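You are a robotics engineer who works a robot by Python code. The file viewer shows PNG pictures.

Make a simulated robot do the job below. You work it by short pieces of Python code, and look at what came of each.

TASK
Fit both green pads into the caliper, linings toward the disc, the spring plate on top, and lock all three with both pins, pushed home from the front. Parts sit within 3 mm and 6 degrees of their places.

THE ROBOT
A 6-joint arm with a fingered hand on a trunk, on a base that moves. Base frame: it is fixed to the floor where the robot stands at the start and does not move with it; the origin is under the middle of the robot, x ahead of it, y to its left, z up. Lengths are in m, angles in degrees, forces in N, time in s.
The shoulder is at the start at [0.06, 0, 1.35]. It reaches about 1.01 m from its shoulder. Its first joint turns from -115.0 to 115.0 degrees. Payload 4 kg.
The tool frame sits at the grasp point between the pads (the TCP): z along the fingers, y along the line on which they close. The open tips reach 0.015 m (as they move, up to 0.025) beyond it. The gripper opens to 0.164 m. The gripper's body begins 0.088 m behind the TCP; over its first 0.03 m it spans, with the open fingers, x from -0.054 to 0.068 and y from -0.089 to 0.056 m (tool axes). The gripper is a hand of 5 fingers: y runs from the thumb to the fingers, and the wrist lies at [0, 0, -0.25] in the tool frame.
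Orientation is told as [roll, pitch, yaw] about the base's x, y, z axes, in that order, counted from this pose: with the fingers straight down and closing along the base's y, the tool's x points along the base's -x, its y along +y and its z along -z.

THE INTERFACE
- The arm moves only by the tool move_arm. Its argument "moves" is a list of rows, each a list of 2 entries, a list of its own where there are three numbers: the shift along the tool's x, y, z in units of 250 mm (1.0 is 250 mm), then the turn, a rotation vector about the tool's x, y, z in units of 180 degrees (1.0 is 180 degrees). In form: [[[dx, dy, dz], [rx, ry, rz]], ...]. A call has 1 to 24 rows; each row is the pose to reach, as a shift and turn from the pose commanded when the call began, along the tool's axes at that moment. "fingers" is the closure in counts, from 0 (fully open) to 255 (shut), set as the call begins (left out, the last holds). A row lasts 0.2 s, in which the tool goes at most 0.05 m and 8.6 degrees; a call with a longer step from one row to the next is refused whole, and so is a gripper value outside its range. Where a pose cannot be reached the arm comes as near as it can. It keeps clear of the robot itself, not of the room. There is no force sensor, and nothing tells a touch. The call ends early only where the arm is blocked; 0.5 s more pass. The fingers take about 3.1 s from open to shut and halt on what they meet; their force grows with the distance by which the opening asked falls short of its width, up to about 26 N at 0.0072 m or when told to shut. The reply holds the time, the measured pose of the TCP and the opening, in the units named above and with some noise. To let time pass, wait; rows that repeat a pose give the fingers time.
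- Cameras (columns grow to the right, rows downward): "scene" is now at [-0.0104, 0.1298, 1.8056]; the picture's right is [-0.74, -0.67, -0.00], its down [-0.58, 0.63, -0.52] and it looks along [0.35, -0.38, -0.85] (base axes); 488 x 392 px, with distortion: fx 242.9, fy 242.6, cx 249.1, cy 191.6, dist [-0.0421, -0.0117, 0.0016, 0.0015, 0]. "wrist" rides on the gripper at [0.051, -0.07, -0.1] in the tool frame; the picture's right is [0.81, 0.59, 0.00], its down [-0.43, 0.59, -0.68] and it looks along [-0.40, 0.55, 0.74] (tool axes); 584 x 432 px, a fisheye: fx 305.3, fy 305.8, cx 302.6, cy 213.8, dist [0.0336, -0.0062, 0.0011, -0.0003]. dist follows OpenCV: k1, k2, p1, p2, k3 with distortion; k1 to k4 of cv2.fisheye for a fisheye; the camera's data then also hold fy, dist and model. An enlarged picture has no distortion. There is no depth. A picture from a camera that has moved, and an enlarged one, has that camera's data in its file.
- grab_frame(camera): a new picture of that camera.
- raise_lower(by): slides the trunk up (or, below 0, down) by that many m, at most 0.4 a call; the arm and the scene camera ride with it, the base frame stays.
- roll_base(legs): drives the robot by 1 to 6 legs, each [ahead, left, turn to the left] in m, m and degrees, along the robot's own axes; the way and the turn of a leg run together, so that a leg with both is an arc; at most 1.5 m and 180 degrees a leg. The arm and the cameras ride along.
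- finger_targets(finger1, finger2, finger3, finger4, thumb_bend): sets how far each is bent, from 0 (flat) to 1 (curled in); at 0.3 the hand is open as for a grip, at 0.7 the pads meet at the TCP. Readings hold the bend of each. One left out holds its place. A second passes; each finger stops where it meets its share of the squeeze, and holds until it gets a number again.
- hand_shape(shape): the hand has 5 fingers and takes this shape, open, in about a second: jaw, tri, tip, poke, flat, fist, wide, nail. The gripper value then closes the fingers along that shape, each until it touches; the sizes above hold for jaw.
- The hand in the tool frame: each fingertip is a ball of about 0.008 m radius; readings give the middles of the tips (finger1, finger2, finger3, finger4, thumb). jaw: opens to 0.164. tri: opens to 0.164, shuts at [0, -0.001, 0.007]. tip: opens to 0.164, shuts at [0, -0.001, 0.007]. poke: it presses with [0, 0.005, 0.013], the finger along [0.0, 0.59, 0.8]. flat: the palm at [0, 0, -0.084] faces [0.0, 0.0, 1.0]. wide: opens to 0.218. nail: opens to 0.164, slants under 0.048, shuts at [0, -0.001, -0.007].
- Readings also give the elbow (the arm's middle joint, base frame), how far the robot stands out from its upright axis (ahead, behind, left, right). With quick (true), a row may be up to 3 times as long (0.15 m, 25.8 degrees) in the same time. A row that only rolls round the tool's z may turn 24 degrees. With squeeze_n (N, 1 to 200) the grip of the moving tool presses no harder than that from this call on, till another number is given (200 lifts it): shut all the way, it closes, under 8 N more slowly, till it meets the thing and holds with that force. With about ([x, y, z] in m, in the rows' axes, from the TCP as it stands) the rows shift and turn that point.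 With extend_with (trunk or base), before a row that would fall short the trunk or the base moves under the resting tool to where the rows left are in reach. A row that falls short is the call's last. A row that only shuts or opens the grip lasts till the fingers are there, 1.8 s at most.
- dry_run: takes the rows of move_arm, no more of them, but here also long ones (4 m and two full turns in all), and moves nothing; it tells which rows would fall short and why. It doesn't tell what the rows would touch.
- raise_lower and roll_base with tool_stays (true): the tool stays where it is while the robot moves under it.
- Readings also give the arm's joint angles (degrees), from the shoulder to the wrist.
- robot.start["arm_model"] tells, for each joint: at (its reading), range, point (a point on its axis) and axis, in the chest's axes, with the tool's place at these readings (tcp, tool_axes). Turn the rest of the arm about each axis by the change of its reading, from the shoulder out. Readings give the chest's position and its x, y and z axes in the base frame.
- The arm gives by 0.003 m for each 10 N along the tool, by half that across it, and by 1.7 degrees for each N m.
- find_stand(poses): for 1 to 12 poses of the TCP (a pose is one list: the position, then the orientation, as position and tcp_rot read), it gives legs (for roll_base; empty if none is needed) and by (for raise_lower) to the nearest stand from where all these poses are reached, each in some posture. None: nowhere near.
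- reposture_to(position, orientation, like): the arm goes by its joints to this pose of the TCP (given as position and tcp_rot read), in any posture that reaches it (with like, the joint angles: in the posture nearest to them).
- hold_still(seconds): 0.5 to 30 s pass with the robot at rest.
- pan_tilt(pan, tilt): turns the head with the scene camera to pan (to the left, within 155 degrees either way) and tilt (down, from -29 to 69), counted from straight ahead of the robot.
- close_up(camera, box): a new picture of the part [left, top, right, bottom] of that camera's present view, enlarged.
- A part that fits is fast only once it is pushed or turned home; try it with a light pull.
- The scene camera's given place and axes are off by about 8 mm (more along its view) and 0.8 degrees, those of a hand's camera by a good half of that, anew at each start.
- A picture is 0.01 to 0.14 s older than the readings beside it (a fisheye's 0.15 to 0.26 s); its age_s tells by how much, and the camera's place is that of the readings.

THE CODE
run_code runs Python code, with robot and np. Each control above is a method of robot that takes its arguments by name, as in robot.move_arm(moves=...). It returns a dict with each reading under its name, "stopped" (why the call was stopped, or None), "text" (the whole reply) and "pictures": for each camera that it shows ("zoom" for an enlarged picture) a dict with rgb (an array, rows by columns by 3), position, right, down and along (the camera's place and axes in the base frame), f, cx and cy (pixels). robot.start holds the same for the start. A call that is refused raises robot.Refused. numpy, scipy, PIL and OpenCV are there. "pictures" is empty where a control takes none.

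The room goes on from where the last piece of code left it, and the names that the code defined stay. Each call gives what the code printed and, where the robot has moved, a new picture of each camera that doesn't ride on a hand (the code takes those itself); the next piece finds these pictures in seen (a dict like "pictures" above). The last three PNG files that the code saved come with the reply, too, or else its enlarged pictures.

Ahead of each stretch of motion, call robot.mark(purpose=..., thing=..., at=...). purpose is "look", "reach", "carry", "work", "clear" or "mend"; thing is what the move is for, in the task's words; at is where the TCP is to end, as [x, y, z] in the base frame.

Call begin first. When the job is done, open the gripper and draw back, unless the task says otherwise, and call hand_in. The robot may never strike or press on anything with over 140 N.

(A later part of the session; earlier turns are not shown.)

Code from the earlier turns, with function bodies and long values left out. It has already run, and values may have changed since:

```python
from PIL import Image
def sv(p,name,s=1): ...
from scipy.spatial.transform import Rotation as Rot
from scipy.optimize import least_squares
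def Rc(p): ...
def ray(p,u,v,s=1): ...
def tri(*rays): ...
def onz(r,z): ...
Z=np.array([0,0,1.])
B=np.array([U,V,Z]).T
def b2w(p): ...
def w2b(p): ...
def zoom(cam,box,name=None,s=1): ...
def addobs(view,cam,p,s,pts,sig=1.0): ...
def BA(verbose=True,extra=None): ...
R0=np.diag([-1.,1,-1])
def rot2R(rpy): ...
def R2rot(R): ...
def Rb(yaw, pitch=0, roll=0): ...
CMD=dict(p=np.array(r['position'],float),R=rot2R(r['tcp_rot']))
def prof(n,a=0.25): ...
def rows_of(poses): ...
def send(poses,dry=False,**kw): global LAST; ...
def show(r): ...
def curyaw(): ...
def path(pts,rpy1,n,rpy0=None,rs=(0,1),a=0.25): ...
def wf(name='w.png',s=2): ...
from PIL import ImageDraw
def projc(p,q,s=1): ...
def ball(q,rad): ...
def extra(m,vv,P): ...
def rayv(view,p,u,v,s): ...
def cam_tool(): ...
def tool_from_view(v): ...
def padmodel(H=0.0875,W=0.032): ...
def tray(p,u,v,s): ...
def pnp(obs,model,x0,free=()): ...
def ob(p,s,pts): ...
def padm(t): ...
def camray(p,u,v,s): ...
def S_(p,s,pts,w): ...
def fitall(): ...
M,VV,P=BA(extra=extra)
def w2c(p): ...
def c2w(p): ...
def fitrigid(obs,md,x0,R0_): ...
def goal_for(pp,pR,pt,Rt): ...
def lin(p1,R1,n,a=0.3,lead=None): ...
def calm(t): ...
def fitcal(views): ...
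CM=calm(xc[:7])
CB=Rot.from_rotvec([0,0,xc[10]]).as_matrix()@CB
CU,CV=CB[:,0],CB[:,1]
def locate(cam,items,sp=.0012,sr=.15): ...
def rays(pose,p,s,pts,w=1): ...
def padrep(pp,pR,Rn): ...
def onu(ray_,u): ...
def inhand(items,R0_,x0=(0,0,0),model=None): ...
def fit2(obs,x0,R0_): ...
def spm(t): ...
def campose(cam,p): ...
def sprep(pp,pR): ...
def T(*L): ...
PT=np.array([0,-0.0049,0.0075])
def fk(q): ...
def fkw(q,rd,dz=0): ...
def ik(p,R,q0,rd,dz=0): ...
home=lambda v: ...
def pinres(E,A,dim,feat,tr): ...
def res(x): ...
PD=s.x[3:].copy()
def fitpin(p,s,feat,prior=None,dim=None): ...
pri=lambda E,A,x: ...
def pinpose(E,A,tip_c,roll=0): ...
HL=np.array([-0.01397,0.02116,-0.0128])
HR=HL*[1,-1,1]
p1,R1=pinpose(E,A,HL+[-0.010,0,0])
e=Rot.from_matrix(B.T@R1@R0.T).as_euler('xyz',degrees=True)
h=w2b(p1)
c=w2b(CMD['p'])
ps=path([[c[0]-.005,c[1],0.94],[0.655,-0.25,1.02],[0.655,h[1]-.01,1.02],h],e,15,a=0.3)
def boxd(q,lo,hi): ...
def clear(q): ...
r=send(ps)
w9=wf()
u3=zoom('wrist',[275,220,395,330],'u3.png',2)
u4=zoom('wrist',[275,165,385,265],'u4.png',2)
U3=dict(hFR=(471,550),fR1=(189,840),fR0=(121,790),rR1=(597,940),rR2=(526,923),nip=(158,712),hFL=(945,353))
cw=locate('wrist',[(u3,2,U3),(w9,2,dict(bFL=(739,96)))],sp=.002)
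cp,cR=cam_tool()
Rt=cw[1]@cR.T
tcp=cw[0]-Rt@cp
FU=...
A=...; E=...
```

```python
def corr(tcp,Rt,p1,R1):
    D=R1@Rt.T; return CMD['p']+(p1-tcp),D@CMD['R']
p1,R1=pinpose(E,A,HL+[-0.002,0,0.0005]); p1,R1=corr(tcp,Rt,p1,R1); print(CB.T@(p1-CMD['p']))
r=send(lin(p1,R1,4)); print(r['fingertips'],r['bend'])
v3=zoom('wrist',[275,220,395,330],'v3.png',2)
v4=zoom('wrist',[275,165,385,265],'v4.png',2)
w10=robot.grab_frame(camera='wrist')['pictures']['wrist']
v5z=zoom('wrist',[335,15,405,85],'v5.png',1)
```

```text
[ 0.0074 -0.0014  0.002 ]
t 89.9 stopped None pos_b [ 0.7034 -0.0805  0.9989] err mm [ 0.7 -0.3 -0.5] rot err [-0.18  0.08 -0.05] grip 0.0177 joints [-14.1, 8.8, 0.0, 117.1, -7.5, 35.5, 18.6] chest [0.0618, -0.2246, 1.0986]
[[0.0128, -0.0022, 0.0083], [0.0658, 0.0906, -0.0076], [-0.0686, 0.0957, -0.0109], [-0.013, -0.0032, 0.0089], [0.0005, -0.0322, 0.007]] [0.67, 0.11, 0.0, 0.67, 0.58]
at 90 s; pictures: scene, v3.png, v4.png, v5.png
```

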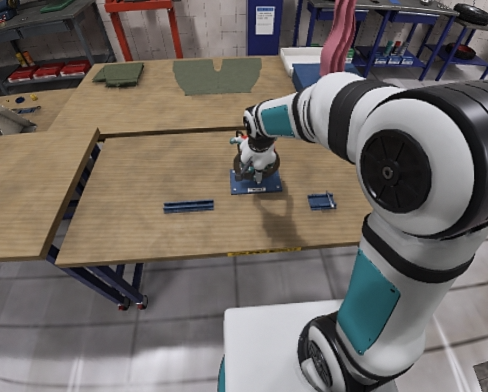

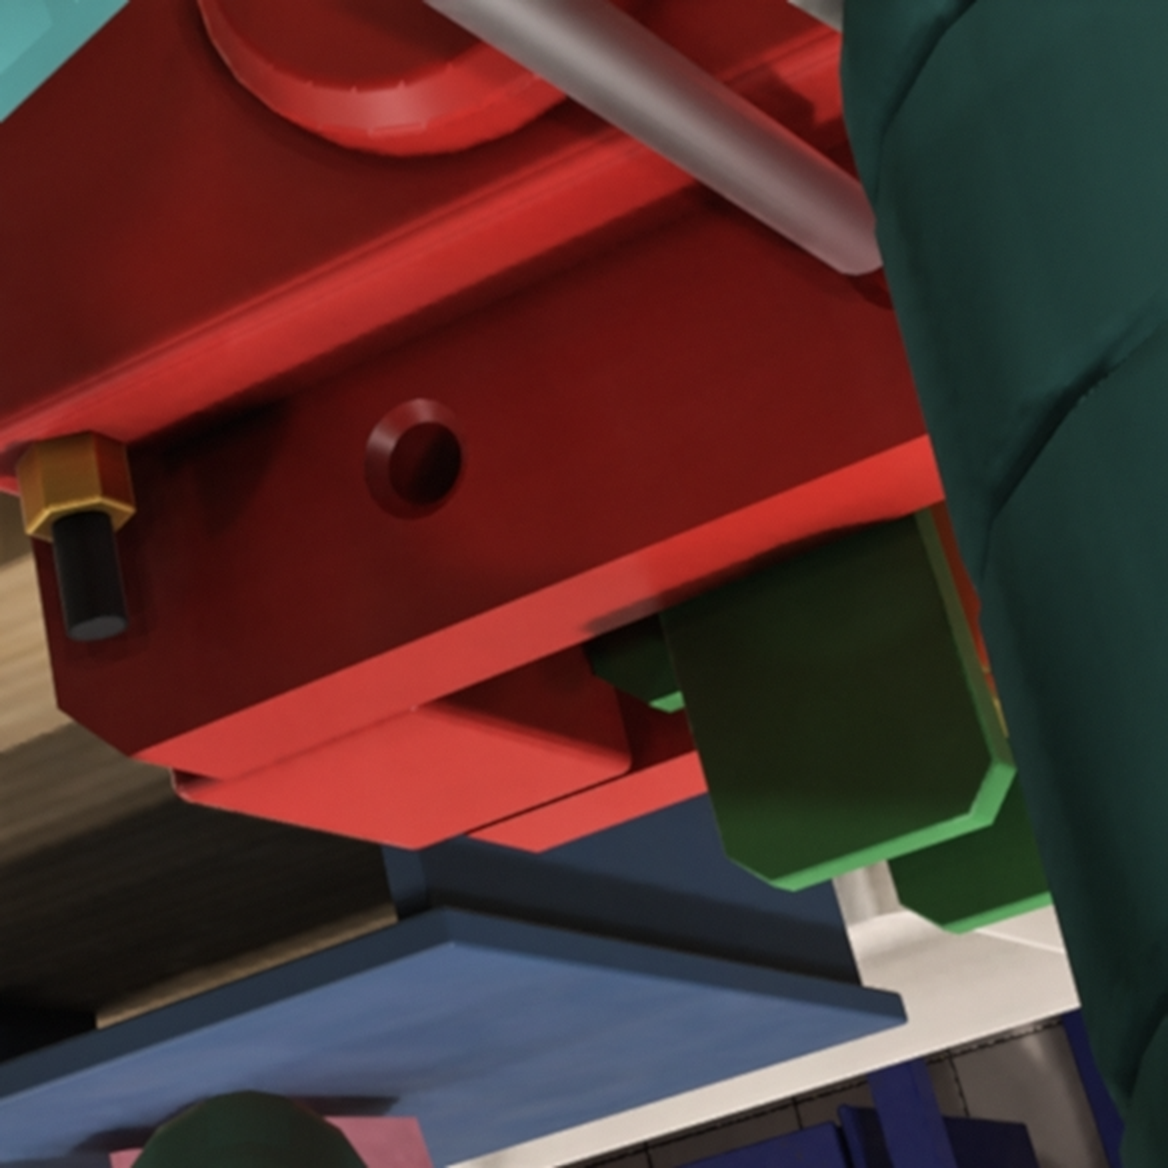

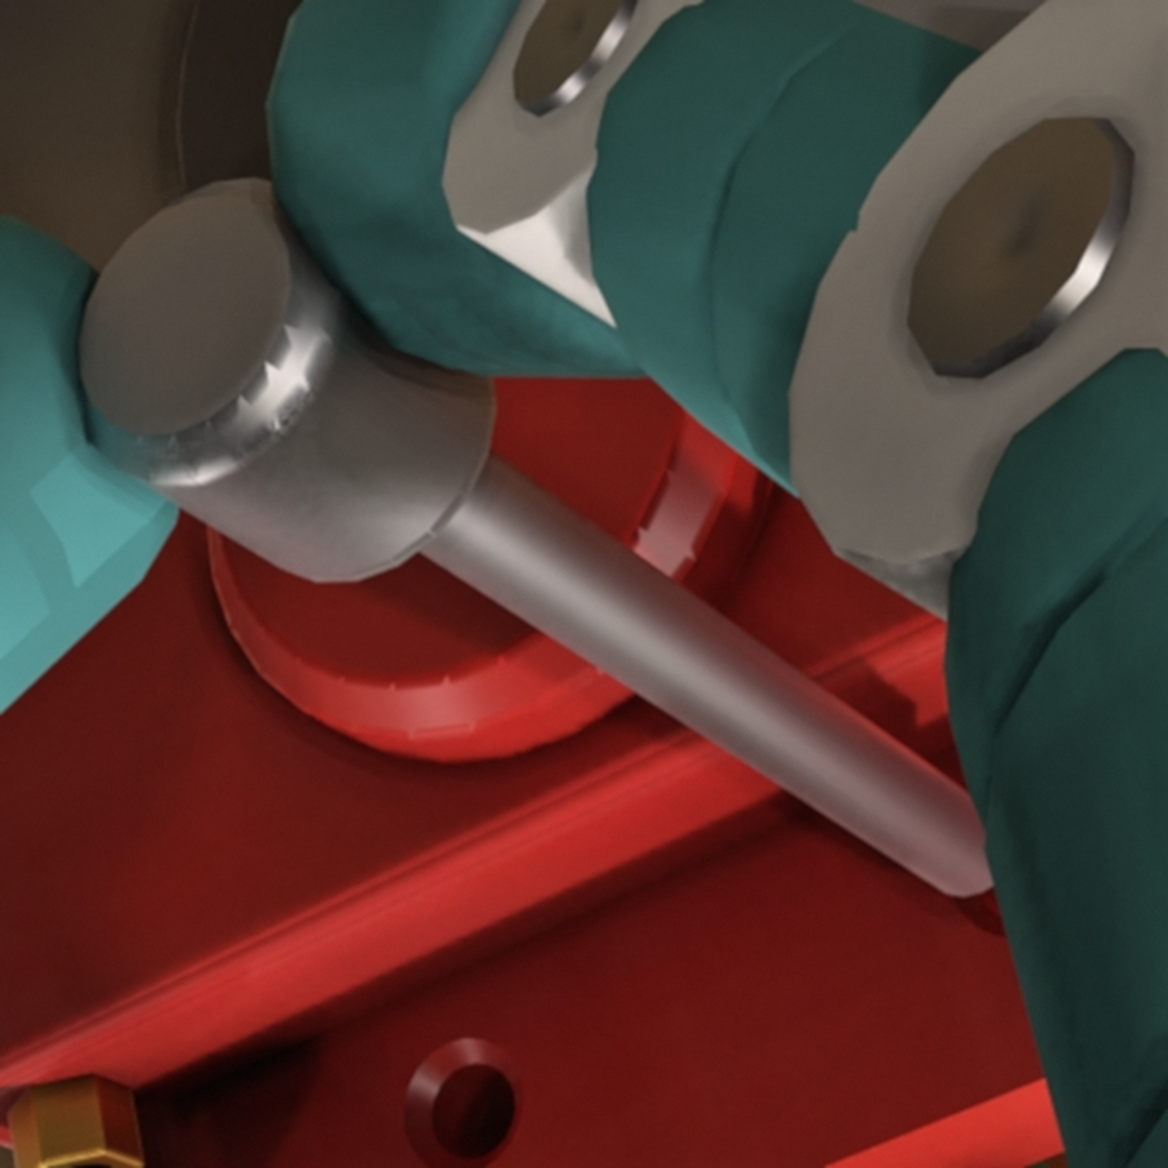

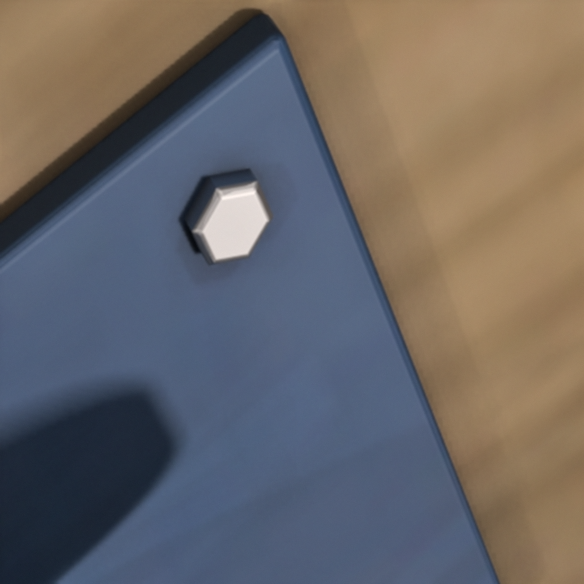

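```python
V3=dict(hFR=(415,458),fR1=(130,756),fR0=(58,707),rR1=(539,852),rR2=(467,834),nip=(96,627))
cw=locate('wrist',[(v3,2,V3),(v5z,1,dict(bFL=(231,224)))],sp=.002)
cp,cR=cam_tool(); Rt=cw[1]@cR.T; tcp=cw[0]-Rt@cp; print('tcp seen',w2c(tcp)*1e3,'cmd',w2c(CMD['p'])*1e3,np.degrees(CB.T@Rot.from_matrix(Rt@CMD['R'].T).as_rotvec()))
FU2=dict(FU); FU2['shaft']=[(425,554),(650,703),(900,862),(497,457),(720,611),(950,781)];FU2['tip']=[(965,896),(988,889)]
pri2=lambda E,A,x:pri(E,A,x)+[(x[3]-np.radians(.55))/np.radians(.3)*.2]
E,A=fitpin(v4,2,FU2,prior=pri2)
tipc=w2c(tcp+Rt@(E+A*PD[3])); print('tip',tipc*1e3,'end',w2c(tcp+Rt@E)*1e3,'dir',np.degrees(CB.T@Rt@A)[1:])
im=Image.open('v3.png').convert('RGB');dr=ImageDraw.Draw(im)
t=np.linspace(0,2*np.pi,40)
for H in (HL,HR):
    Q=np.array([cw[1].T@(c2w(H+[0,.0046*np.cos(a_),.0046*np.sin(a_)])-cw[0]) for a_ in t]);dr.line([tuple(x) for x in projc(v3,Q,2)],fill=(255,255,0))
im.save('o.png')
off=tipc-HL
if np.hypot(off[1],off[2])<.0015:
    robot.mark(purpose='work',thing='first pin',at=[float(x) for x in CMD['p']+CU*0.075])
    r=send(lin(CMD['p']+CB@[0.026,-off[1],-off[2]+.0003],CMD['R'],7)); print(r['fingertips'],r['bend'])
    x1=zoom('wrist',[255,140,405,290],'x1.png',2)
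```

```text
wrist shift [ 1.1 -0.6 -0.4] [0.01 0.26 0.02] res px [2.7 2.4 0.1 0.7 0.1 1.1 0.5]
tcp seen [-96.9137  18.8853  -6.7945] cmd [-97.8975  19.4842  -5.0785] [-0.1456  0.4806 -0.151 ]
end [ 0.1808 -7.3249  3.3772] yaw,pitch [ 0.3207 19.1813] at 5mm [ 0.2099 -2.4136  5.0857] tip [ 0.6708 75.3506 32.1376] rms 0.258
tip [-15.2155  19.5828 -12.7878] end [-102.7494   19.0572  -12.3628] dir [ 0.3441 -0.2781]
at 90 s; pictures: o.png
```

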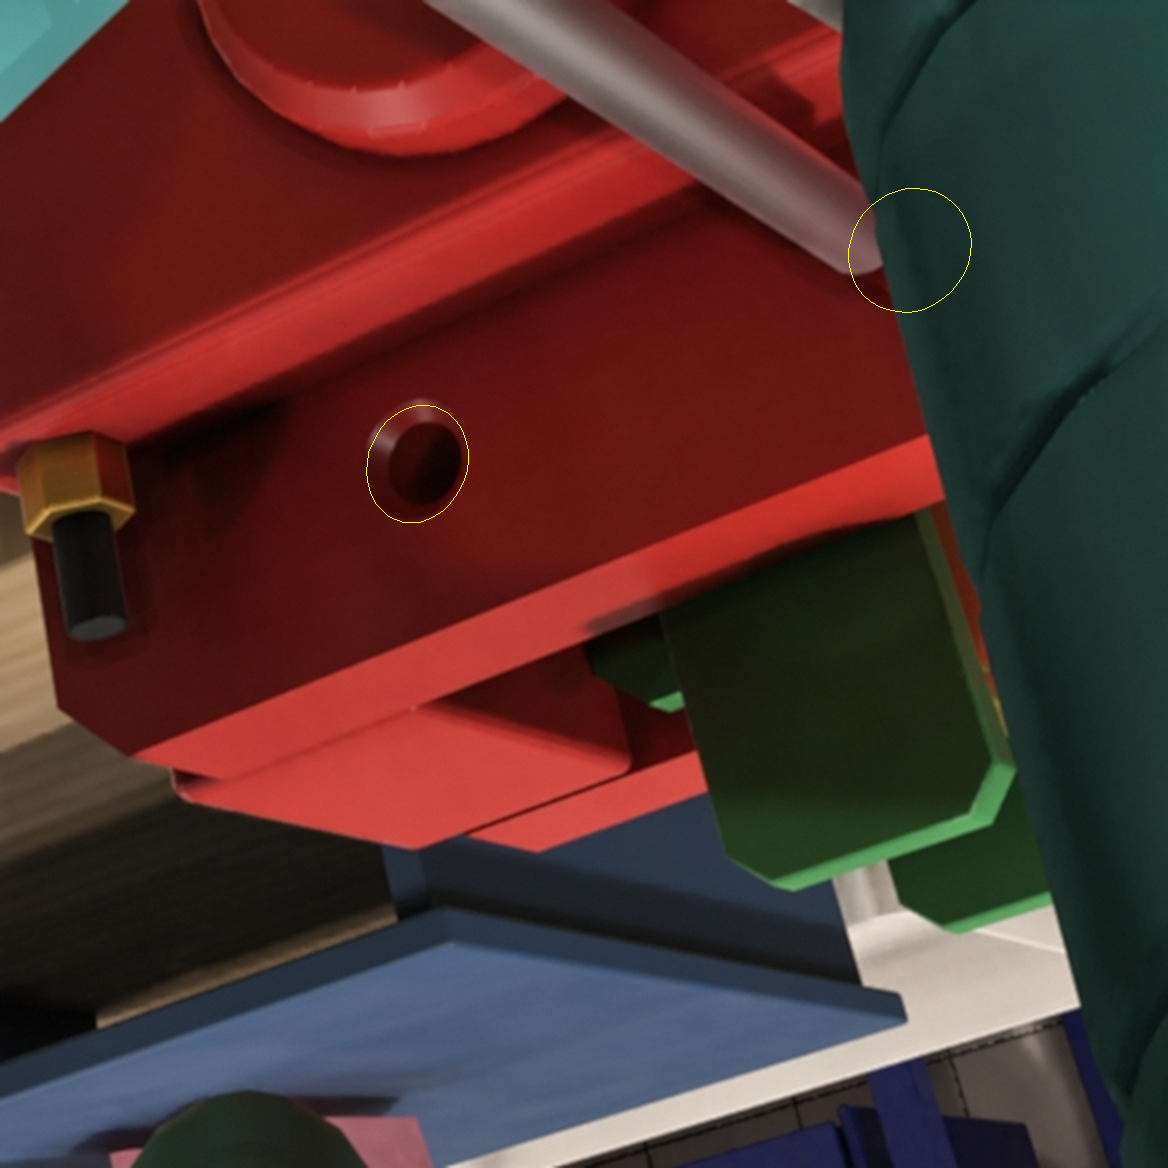

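```python
robot.mark(purpose='work',thing='first pin',at=[float(x) for x in CMD['p']+CU*0.075])
def slide(du,dv=0,dz=0,n=7,first=1):
    out=[]
    for i,s in enumerate(prof(n,.3)):
        q=min(1,(i+1)/first); out.append((CMD['p']+CB@[du*s,dv*q,dz*q],CMD['R']))
    return out
r=send(slide(0.026,0.0018,-0.0001,n=9)); print(r['fingertips'],r['bend'])
x1=zoom('wrist',[255,140,405,290],'x1.png',2)
```

```text
t 91.9 stopped None pos_b [ 0.7296 -0.0773  0.9979] err mm [ 0.9  0.6 -1.4] rot err [-0.18  0.18 -0.05] grip 0.0178 joints [-13.6, 12.5, 0.0, 112.4, -7.0, 36.4, 17.6] chest [0.062, -0.2247, 1.0986]
[[0.0128, -0.0022, 0.0083], [0.0658, 0.0906, -0.0076], [-0.0686, 0.0957, -0.0109], [-0.013, -0.0032, 0.0089], [0.0005, -0.0322, 0.007]] [0.67, 0.11, 0.0, 0.67, 0.58]
at 92 s; pictures: scene, x1.png
```

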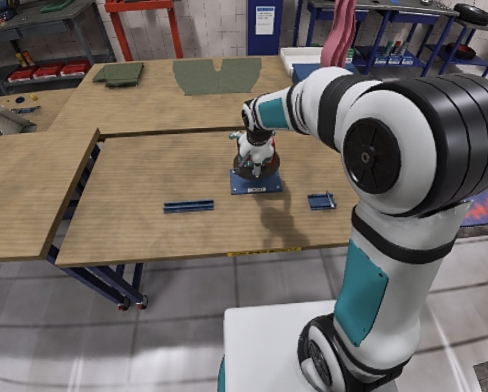

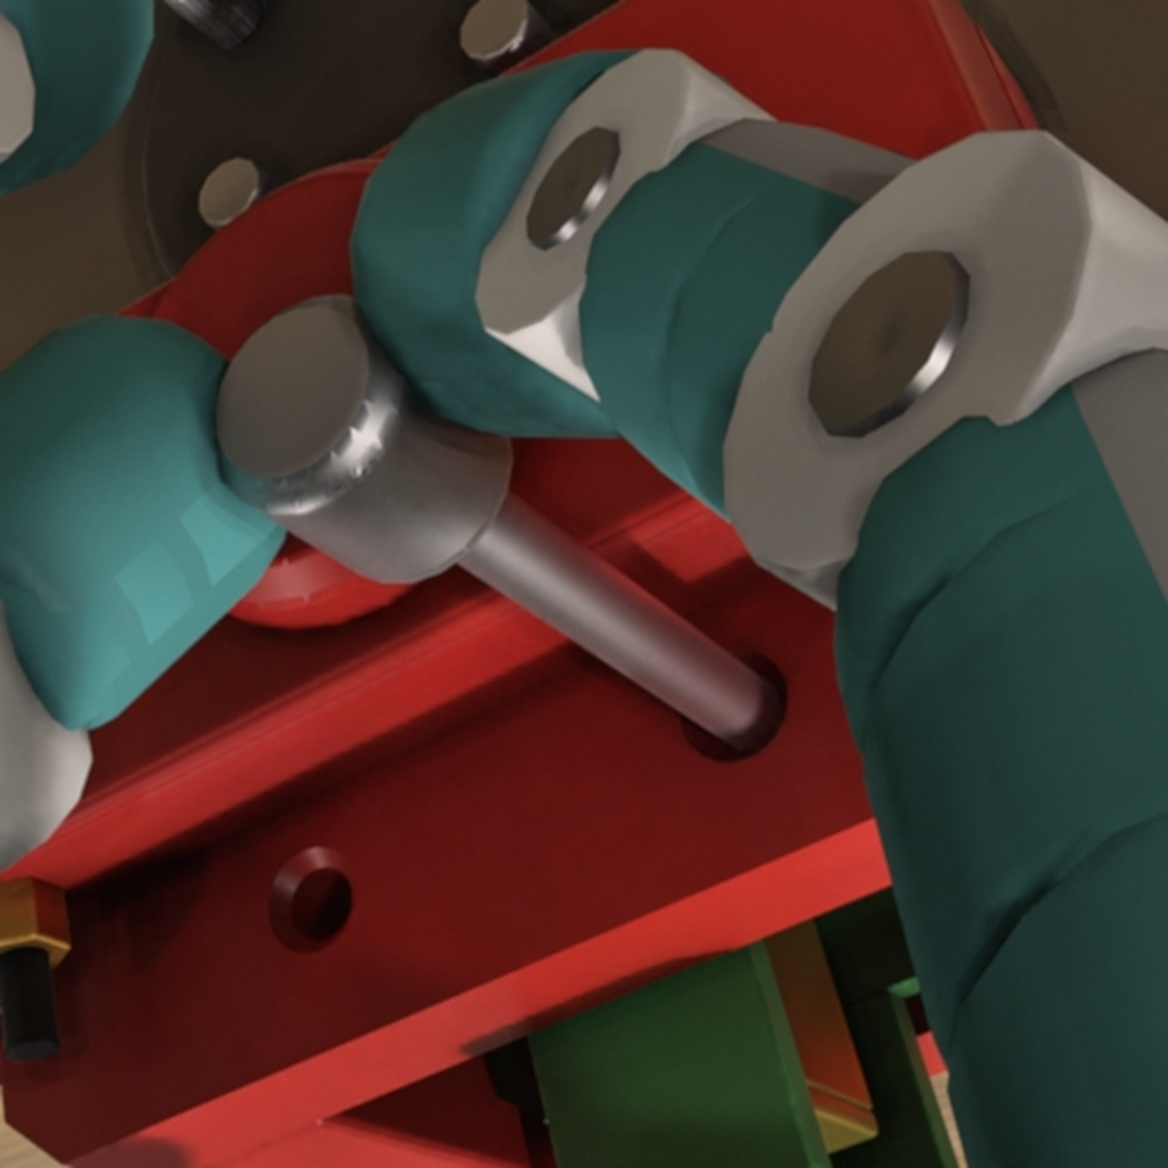

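```python
HL[2]=HR[2]=-0.0131; CM['hFL'][2]=CM['hFR'][2]=-0.0131
cw=locate('wrist',[(x1,2,dict(hFR=(311,899),hFL=(734,706),nip=(31,1050),fR0=(6,1119)))],sp=.002)
cp,cR=cam_tool(); Rt=cw[1]@cR.T; tcp=cw[0]-Rt@cp; print('tcp seen',w2c(tcp)*1e3,'cmd',w2c(CMD['p'])*1e3)
FX=dict(end=[(293,390)],head=[(290,530),(330,555),(370,578)],rim=[(513,460),(502,505),(458,560),(400,584)],shaft=[(462,566),(600,658),(720,738),(513,494),(630,578),(745,662)])
E2,A2=fitpin(x1,2,FX,prior=pri2)
print('tip',w2c(tcp+Rt@(E2+A2*PD[3]))*1e3,'end',w2c(tcp+Rt@E2)*1e3,'dir',np.degrees(CB.T@Rt@A2)[1:])
ec=w2c(tcp+Rt@E2)
r=send(slide(0.037,float(np.clip(HL[1]-ec[1],-.001,.001)),float(np.clip(HL[2]-ec[2],-.001,.001)),n=11,first=4)); print(r['fingertips'],r['bend'])
x2=zoom('wrist',[245,120,425,300],'x2.png',2)
```

```text
wrist shift [-0.   0.6 -0.5] [-0.01 -0.    0.  ] res px [0.6 0.3 0.9 0.7]
tcp seen [-71.7036  21.8229  -6.4443] cmd [-71.8975  21.2842  -5.1785]
end [ 0.1214 -7.2584  3.6037] yaw,pitch [ 0.646  18.0734] at 5mm [ 0.18   -2.3153  5.2168] tip [ 1.1082 75.9537 30.7589] rms 0.216
tip [ 10.1334  23.0873 -10.618 ] end [-77.3804  21.9135 -12.228 ] dir [0.7683 1.0538]
t 94.3 stopped None pos_b [ 0.7649 -0.0785  0.9958] err mm [-0.8 -0.6 -2.6] rot err [-0.19  0.48 -0.05] grip 0.0139 joints [-12.5, 17.8, 0.0, 105.6, -6.2, 38.1, 15.8] chest [0.0621, -0.2245, 1.0986]
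[[0.0076, -0.0051, 0.007], [0.0658, 0.0906, -0.0076], [-0.0686, 0.0957, -0.0109], [-0.0069, -0.0036, 0.0056], [0.0005, -0.0322, 0.007]] [0.69, 0.11, 0.0, 0.7, 0.58]
at 94 s; pictures: scene, x2.png
```

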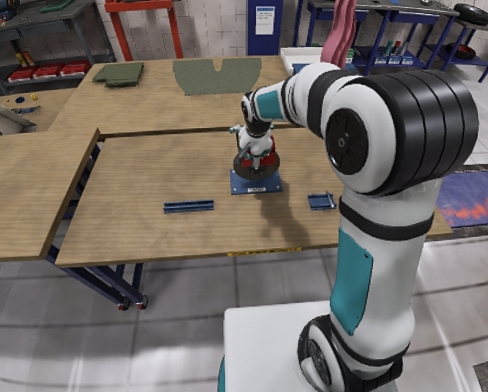

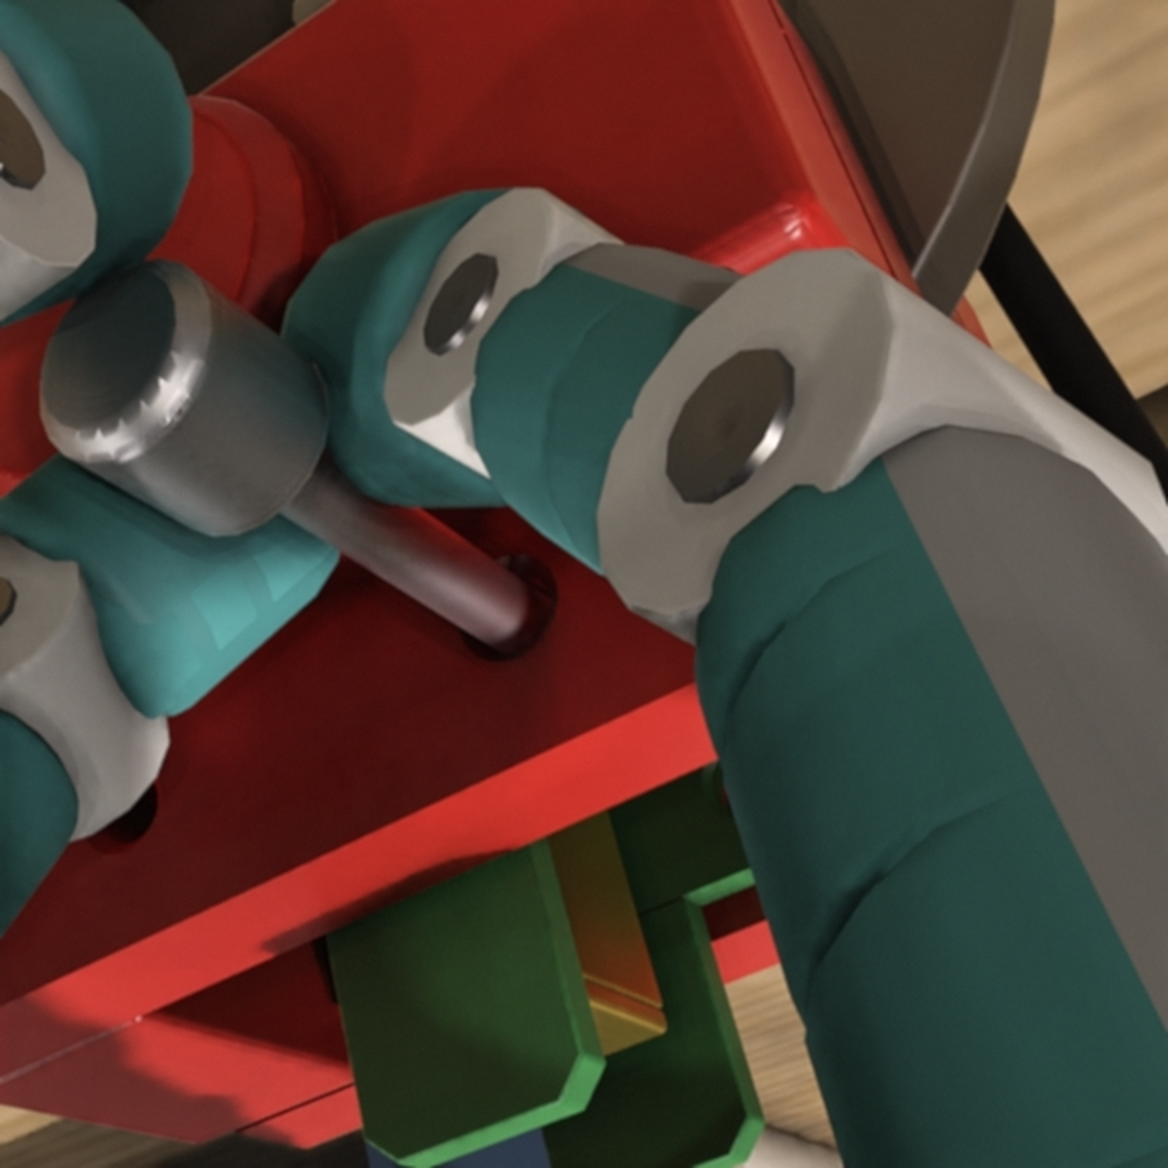

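```python
w11=wf()
x3=zoom('wrist',[290,215,390,305],'x3.png',2)
x4=zoom('scene',[220,118,296,178],'x4.png',2.5)
cw=locate('wrist',[(x2,2,dict(hFL=(506,607),rR1=(308,1149),rR2=(240,1131)))],sp=.0015)
cp,cR=cam_tool(); Rt=cw[1]@cR.T; tcp=cw[0]-Rt@cp; print('tcp seen',w2c(tcp)*1e3,'cmd',w2c(CMD['p'])*1e3)
FX=dict(end=[(109,347)],head=[(80,465),(140,498),(195,529),(210,285),(260,322),(305,356)],rim=[(328,400),(318,462),(280,511),(222,536)],shaft=[(285,516),(380,577),(480,640),(335,470),(430,513),(510,572)])
for pr in (None,):
    E2,A2=fitpin(x2,2,FX,prior=pr)
    print('tip',w2c(tcp+Rt@(E2+A2*PD[3]))*1e3,'end',w2c(tcp+Rt@E2)*1e3,'dir',np.degrees(CB.T@Rt@A2)[1:])
def thru(E,A,x):
    e=w2c(tcp+Rt@E);a=CB.T@Rt@A;q=e+a*(-.007-e[0])/a[0];return (q[1:]-HL[1:])/.0005*.2
E2,A2=fitpin(x2,2,FX,prior=thru)
print('tip',w2c(tcp+Rt@(E2+A2*PD[3]))*1e3,'end',w2c(tcp+Rt@E2)*1e3,'dir',np.degrees(CB.T@Rt@A2)[1:])
for i in (0,3,4): print(w2c(tcp+Rt@np.array(r['fingertips'][i]))*1e3)
```

```text
wrist shift [0.9 0.4 0.7] [ 0.11  0.05 -0.14] res px [1.  1.1 1. ]
tcp seen [-35.6354  20.0998  -9.4069] cmd [-34.8975  20.5307  -6.0505]
end [ -2.3864 -25.5081  -1.8763] yaw,pitch [17.0467 -5.2929] at 5mm [ -0.862  -20.5577  -2.3349] tip [23.275  57.8257 -9.5965] rms 0.334
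tip [15.9934 43.3297 18.3864] end [-60.3769  17.7487 -15.9038] dir [16.7437 22.4442]
end [ -4.9959 -16.1781   5.8305] yaw,pitch [10.6282  4.3968] at 5mm [ -4.0368 -11.0824   6.2223] tip [11.1489 69.6035 12.4262] rms 1.248
tip [34.2558 31.1342  1.4008] end [-49.0562  15.1087 -20.1612] dir [10.4893 14.1131]
[-38.1735  27.6883 -17.6981]
[-37.2371  13.1901 -15.8583]
[-63.8211  20.6207 -26.4769]
at 94 s; pictures: w.png, x3.png, x4.png
```

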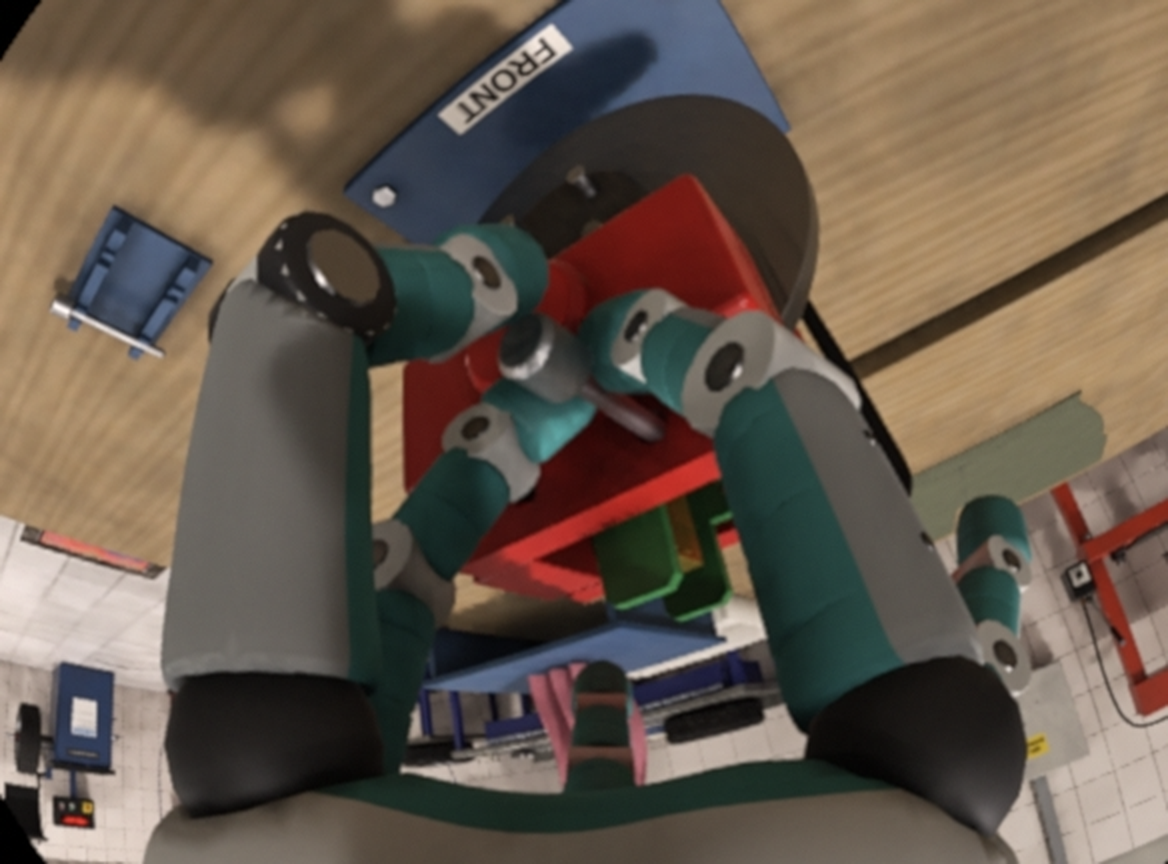

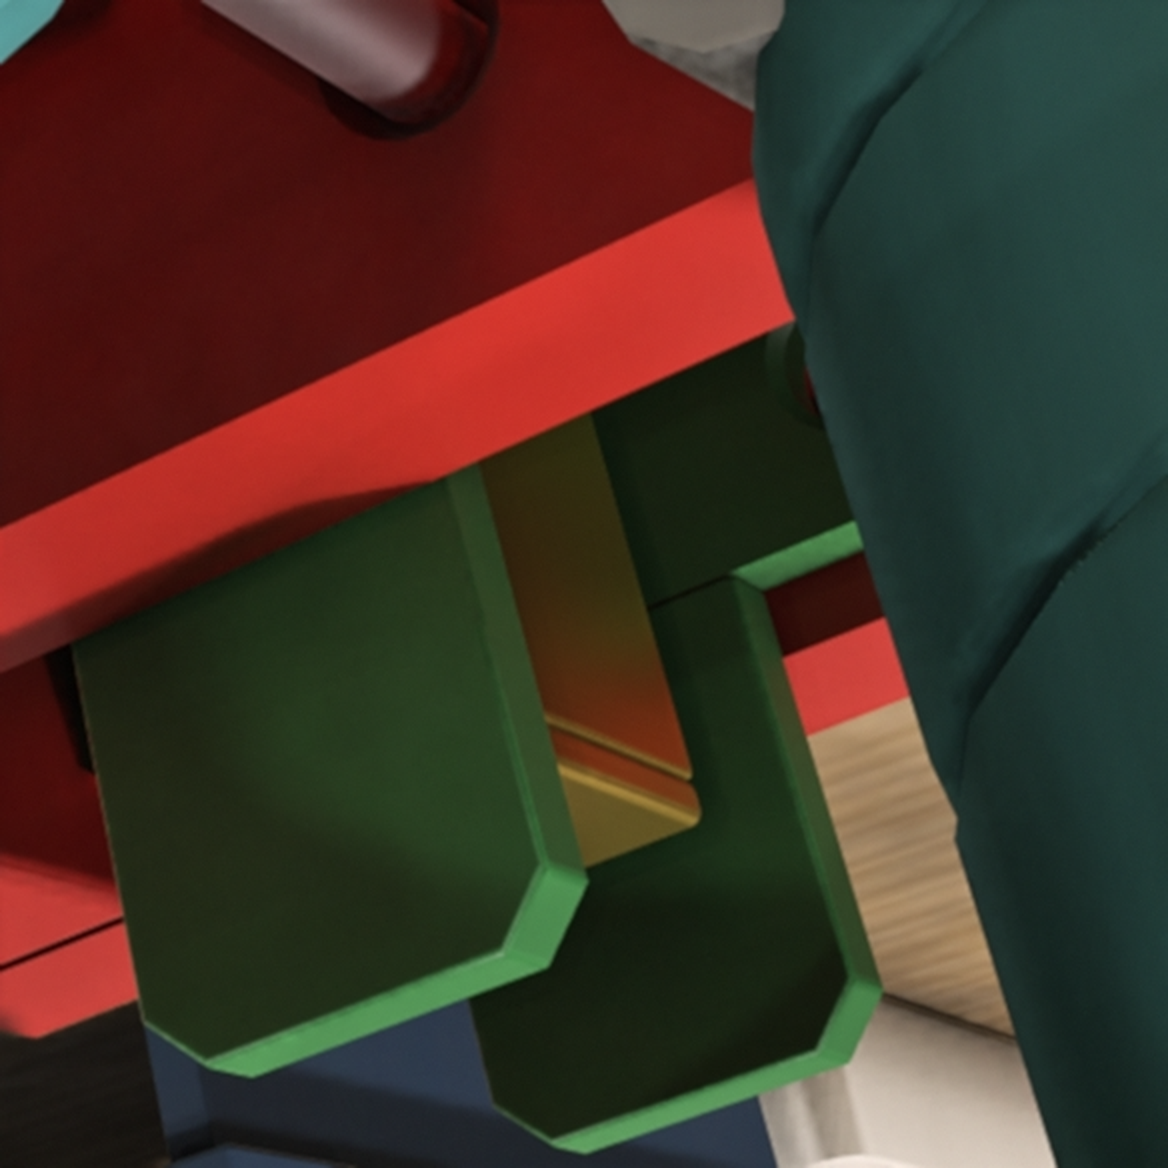

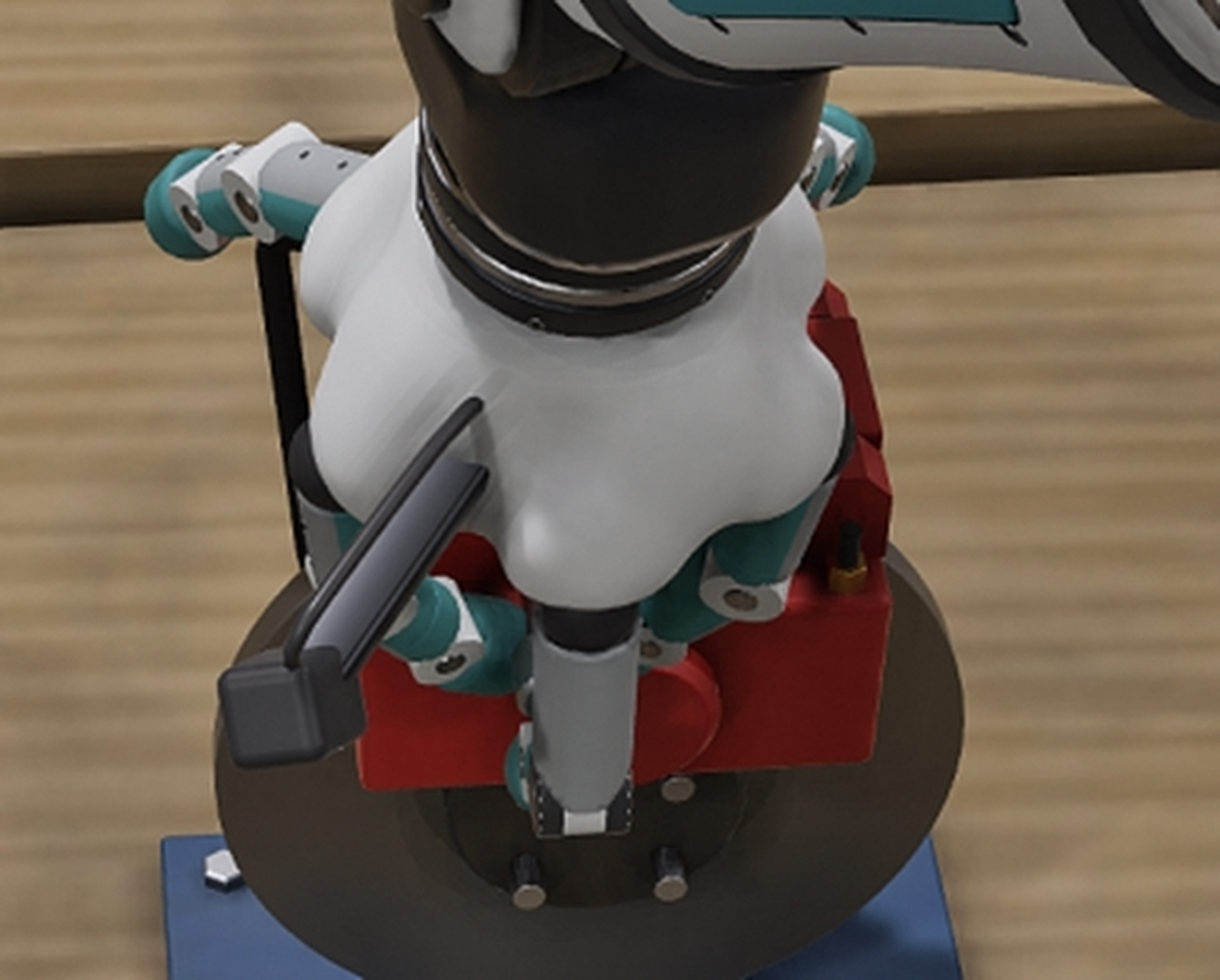

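```python
def fitpin_c(cw,items,u0=-0.054,w=.2,free=True):
    def unp(x):
        a=np.array([1,x[3],x[4]]);a/=np.linalg.norm(a);q=np.array([-.007,HL[1]*sgn+x[1],HL[2]+x[2]]);e=q+a*(x[0]+.007)/a[0];return c2w(e),CB@a
    def res(x):
        E,A=unp(x)
        return np.concatenate([pinres(E,A,PD,f,lambda u,v:(cw[0],cw[1]@camray(p,u,v,s))) for p,s,f in items]+[x[1:3]/.0005*w,x[3:]/np.radians(3)*w])
    z=least_squares(res,[u0,0,0,0,0],x_scale=1e-3);E,A=unp(z.x)
    print('end',w2c(E)*1e3,'tip',w2c(E+A*PD[3])*1e3,'gap head-wall',(-.01397-w2c(E+A*PD[1])[0])*1e3,'off',z.x[1:3]*1e3,'dir',np.degrees(z.x[3:]),np.round(z.fun,2))
    return E,A
sgn=1
E2,A2=fitpin_c(cw,[(x2,2,FX)])
print('in tool',Rt.T@(E2-tcp)*1e3,Rt.T@A2)
```

```text
end [-50.9683  16.8028 -17.6605] tip [34.2086 29.0559 -1.6172] gap head-wall 23.150122220908692 off [1.9679 3.721 ] dir [ 8.2423 10.7918] [ 0.93  2.7  -1.87  0.64  0.42  0.26  0.65  0.6   0.51  1.15 -2.36 -1.7   2.36  0.33  0.32  0.23 -0.66  0.71  0.45  0.79  1.49  0.55  0.72]
in tool [ -3.3104 -17.1774   2.8404] [0.1415 0.9797 0.142 ]
at 94 s; pictures: none, as the robot has not moved
```

```python
def drawpin(p,cw,E,A,name,base,s=2,col=(255,255,0)):
    im=Image.open(base).convert('RGB');dr=ImageDraw.Draw(im)
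    e1=np.cross(A,Z);e1/=np.linalg.norm(e1);e2=np.cross(A,e1);t=np.linspace(0,2*np.pi,40)[:,None]
    for ss,rr in [(0,.0057),(.0013,PD[0]),(PD[1],PD[0]),(PD[1],PD[2]),(.025,PD[2]),(.035,PD[2]),(.05,PD[2]),(.07,PD[2]),(.083,PD[2]),(PD[3],.0012)]:
        Q=(E+A*ss+rr*(np.cos(t)*e1+np.sin(t)*e2)-cw[0])@cw[1];dr.line([tuple(x) for x in projc(p,Q,s)],fill=col)
    for H in (HL,HR):
        Q=(c2w(H)+.0046*(np.cos(t)*CV+np.sin(t)*Z)-cw[0])@cw[1];dr.line([tuple(x) for x in projc(p,Q,s)],fill=(0,255,255))
    im.save(name)
print(x1['f'],x2['f'],x2['cx'],x2['cy'],x2['rgb'].shape,x2['position'],w11['position'],x2['age_s'])
drawpin(x2,cw,c2w([-.055,HL[1],HL[2]]),CU,'o.png','x2.png')
x5=zoom('wrist',[245,120,425,300],'x5.png',2)
```

```text
1127.8 917.3 182.4 304.7 (584, 584, 3) [ 0.62   -0.2409  1.0662] [ 0.62   -0.2409  1.0662] 0.187
at 94 s; pictures: o.png, x5.png
```

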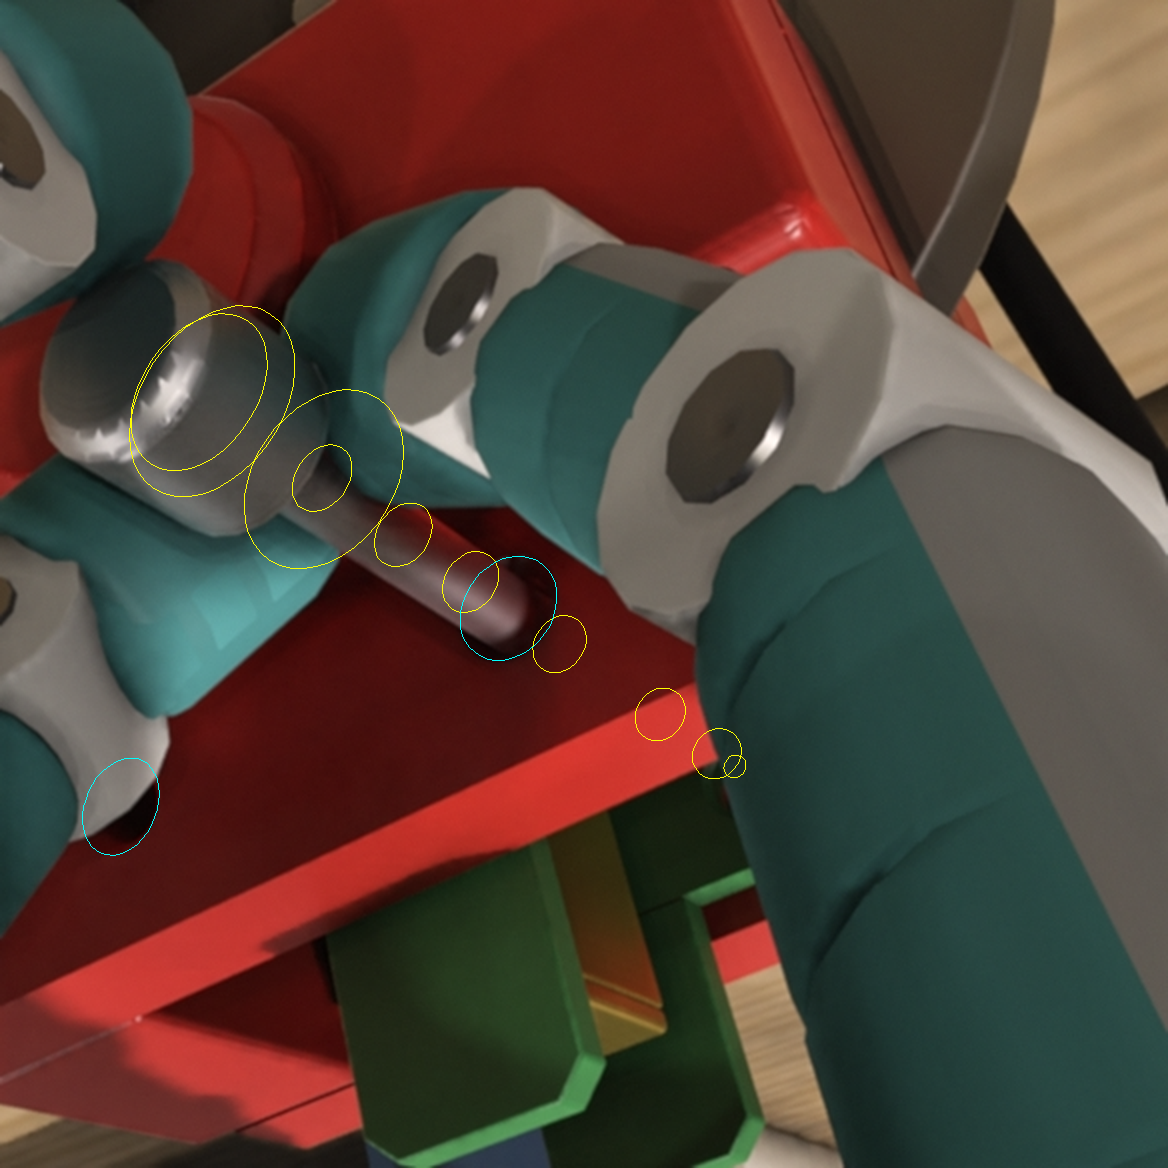

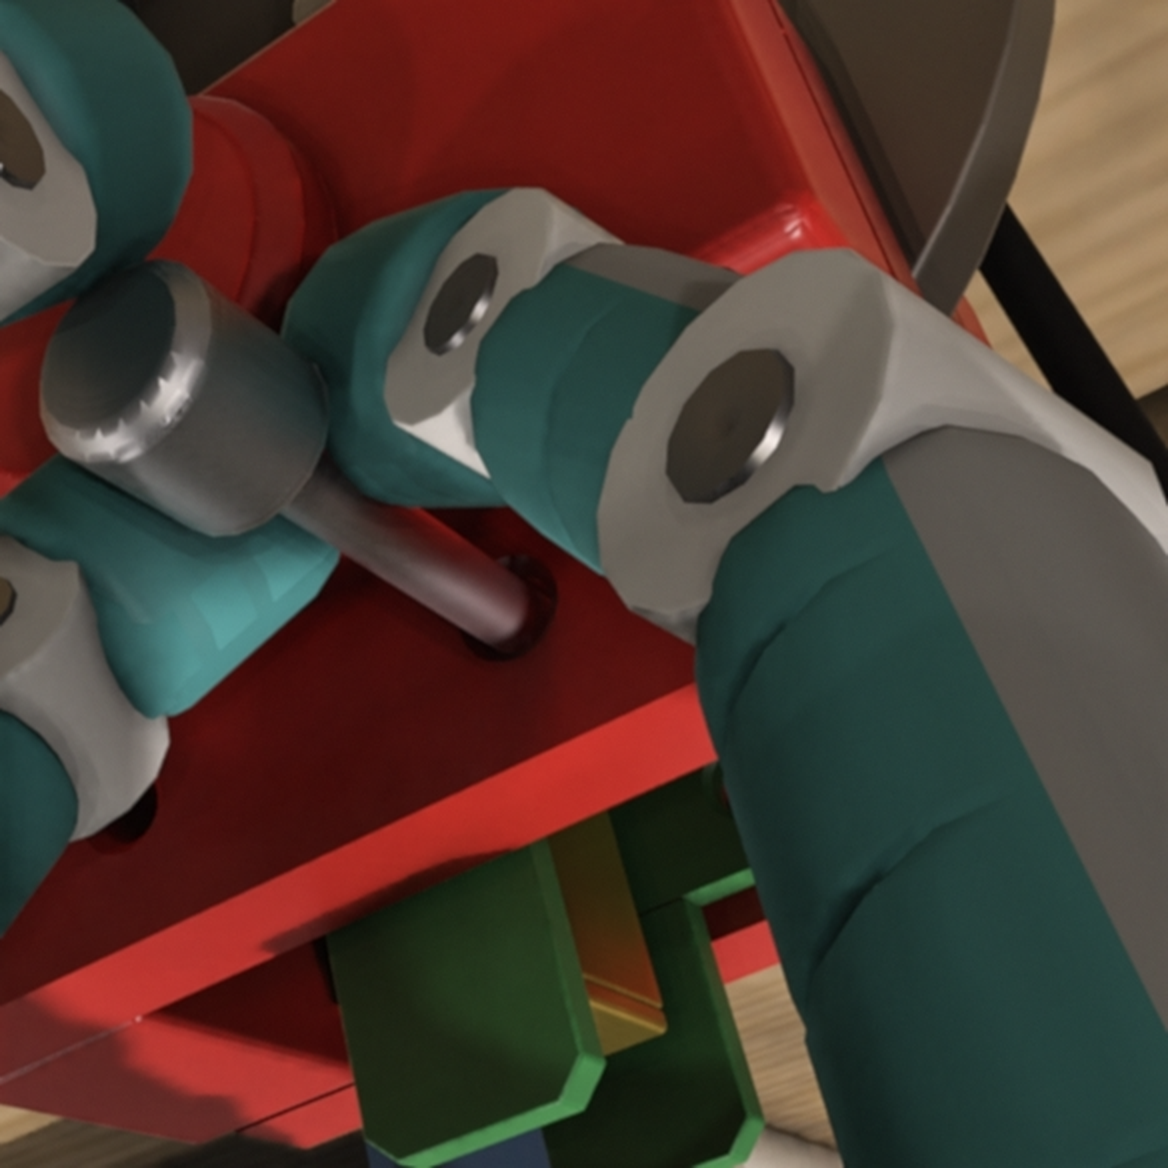

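```python
E2,A2=fitpin_c(cw,[(x2,2,FX)],u0=-.065)
print('in tool',Rt.T@(E2-tcp)*1e3,Rt.T@A2)
robot.mark(purpose='mend',thing='first pin',at=[float(x) for x in E2+A2*.0055-CMD['R']@PT])
r=robot.finger_targets(finger1=0.615,finger4=0.615); show(r); print(r['fingertips'],r['bend'])
x6=zoom('wrist',[235,120,415,300],'x6.png',2)
```

```text
end [-64.1976  20.9111 -11.4695] tip [ 23.3186  20.9296 -13.3552] gap head-wall 35.999044581749445 off [-0.2368  0.3981] dir [ 0.0121 -1.2346] [ 0.09 -0.06  0.12  0.01 -0.09 -0.15  0.04  0.07  0.06 -0.01  0.03 -0.05 -0.07  0.23  0.32  0.34 -0.77  0.61  0.42 -0.09  0.16  0.   -0.08]
in tool [  0.7597 -27.6871  -7.3184] [0.0022 0.9387 0.3448]
t 95.6 stopped None pos_b [ 0.7655 -0.0774  0.997 ] err mm [-0.2  0.4 -1.4] rot err [-0.18  0.08 -0.05] grip 0.0172 joints [-12.5, 17.7, 0.0, 105.6, -6.3, 37.9, 15.9] chest [0.0621, -0.2246, 1.0985]
[[0.0242, -0.0101, 0.0075], [0.0658, 0.0906, -0.0076], [-0.0686, 0.0957, -0.0109], [-0.0235, -0.0089, 0.0051], [-0.0005, -0.0314, 0.0058]] [0.61, 0.11, 0.0, 0.62, 0.58]
at 96 s; pictures: scene, x6.png
```

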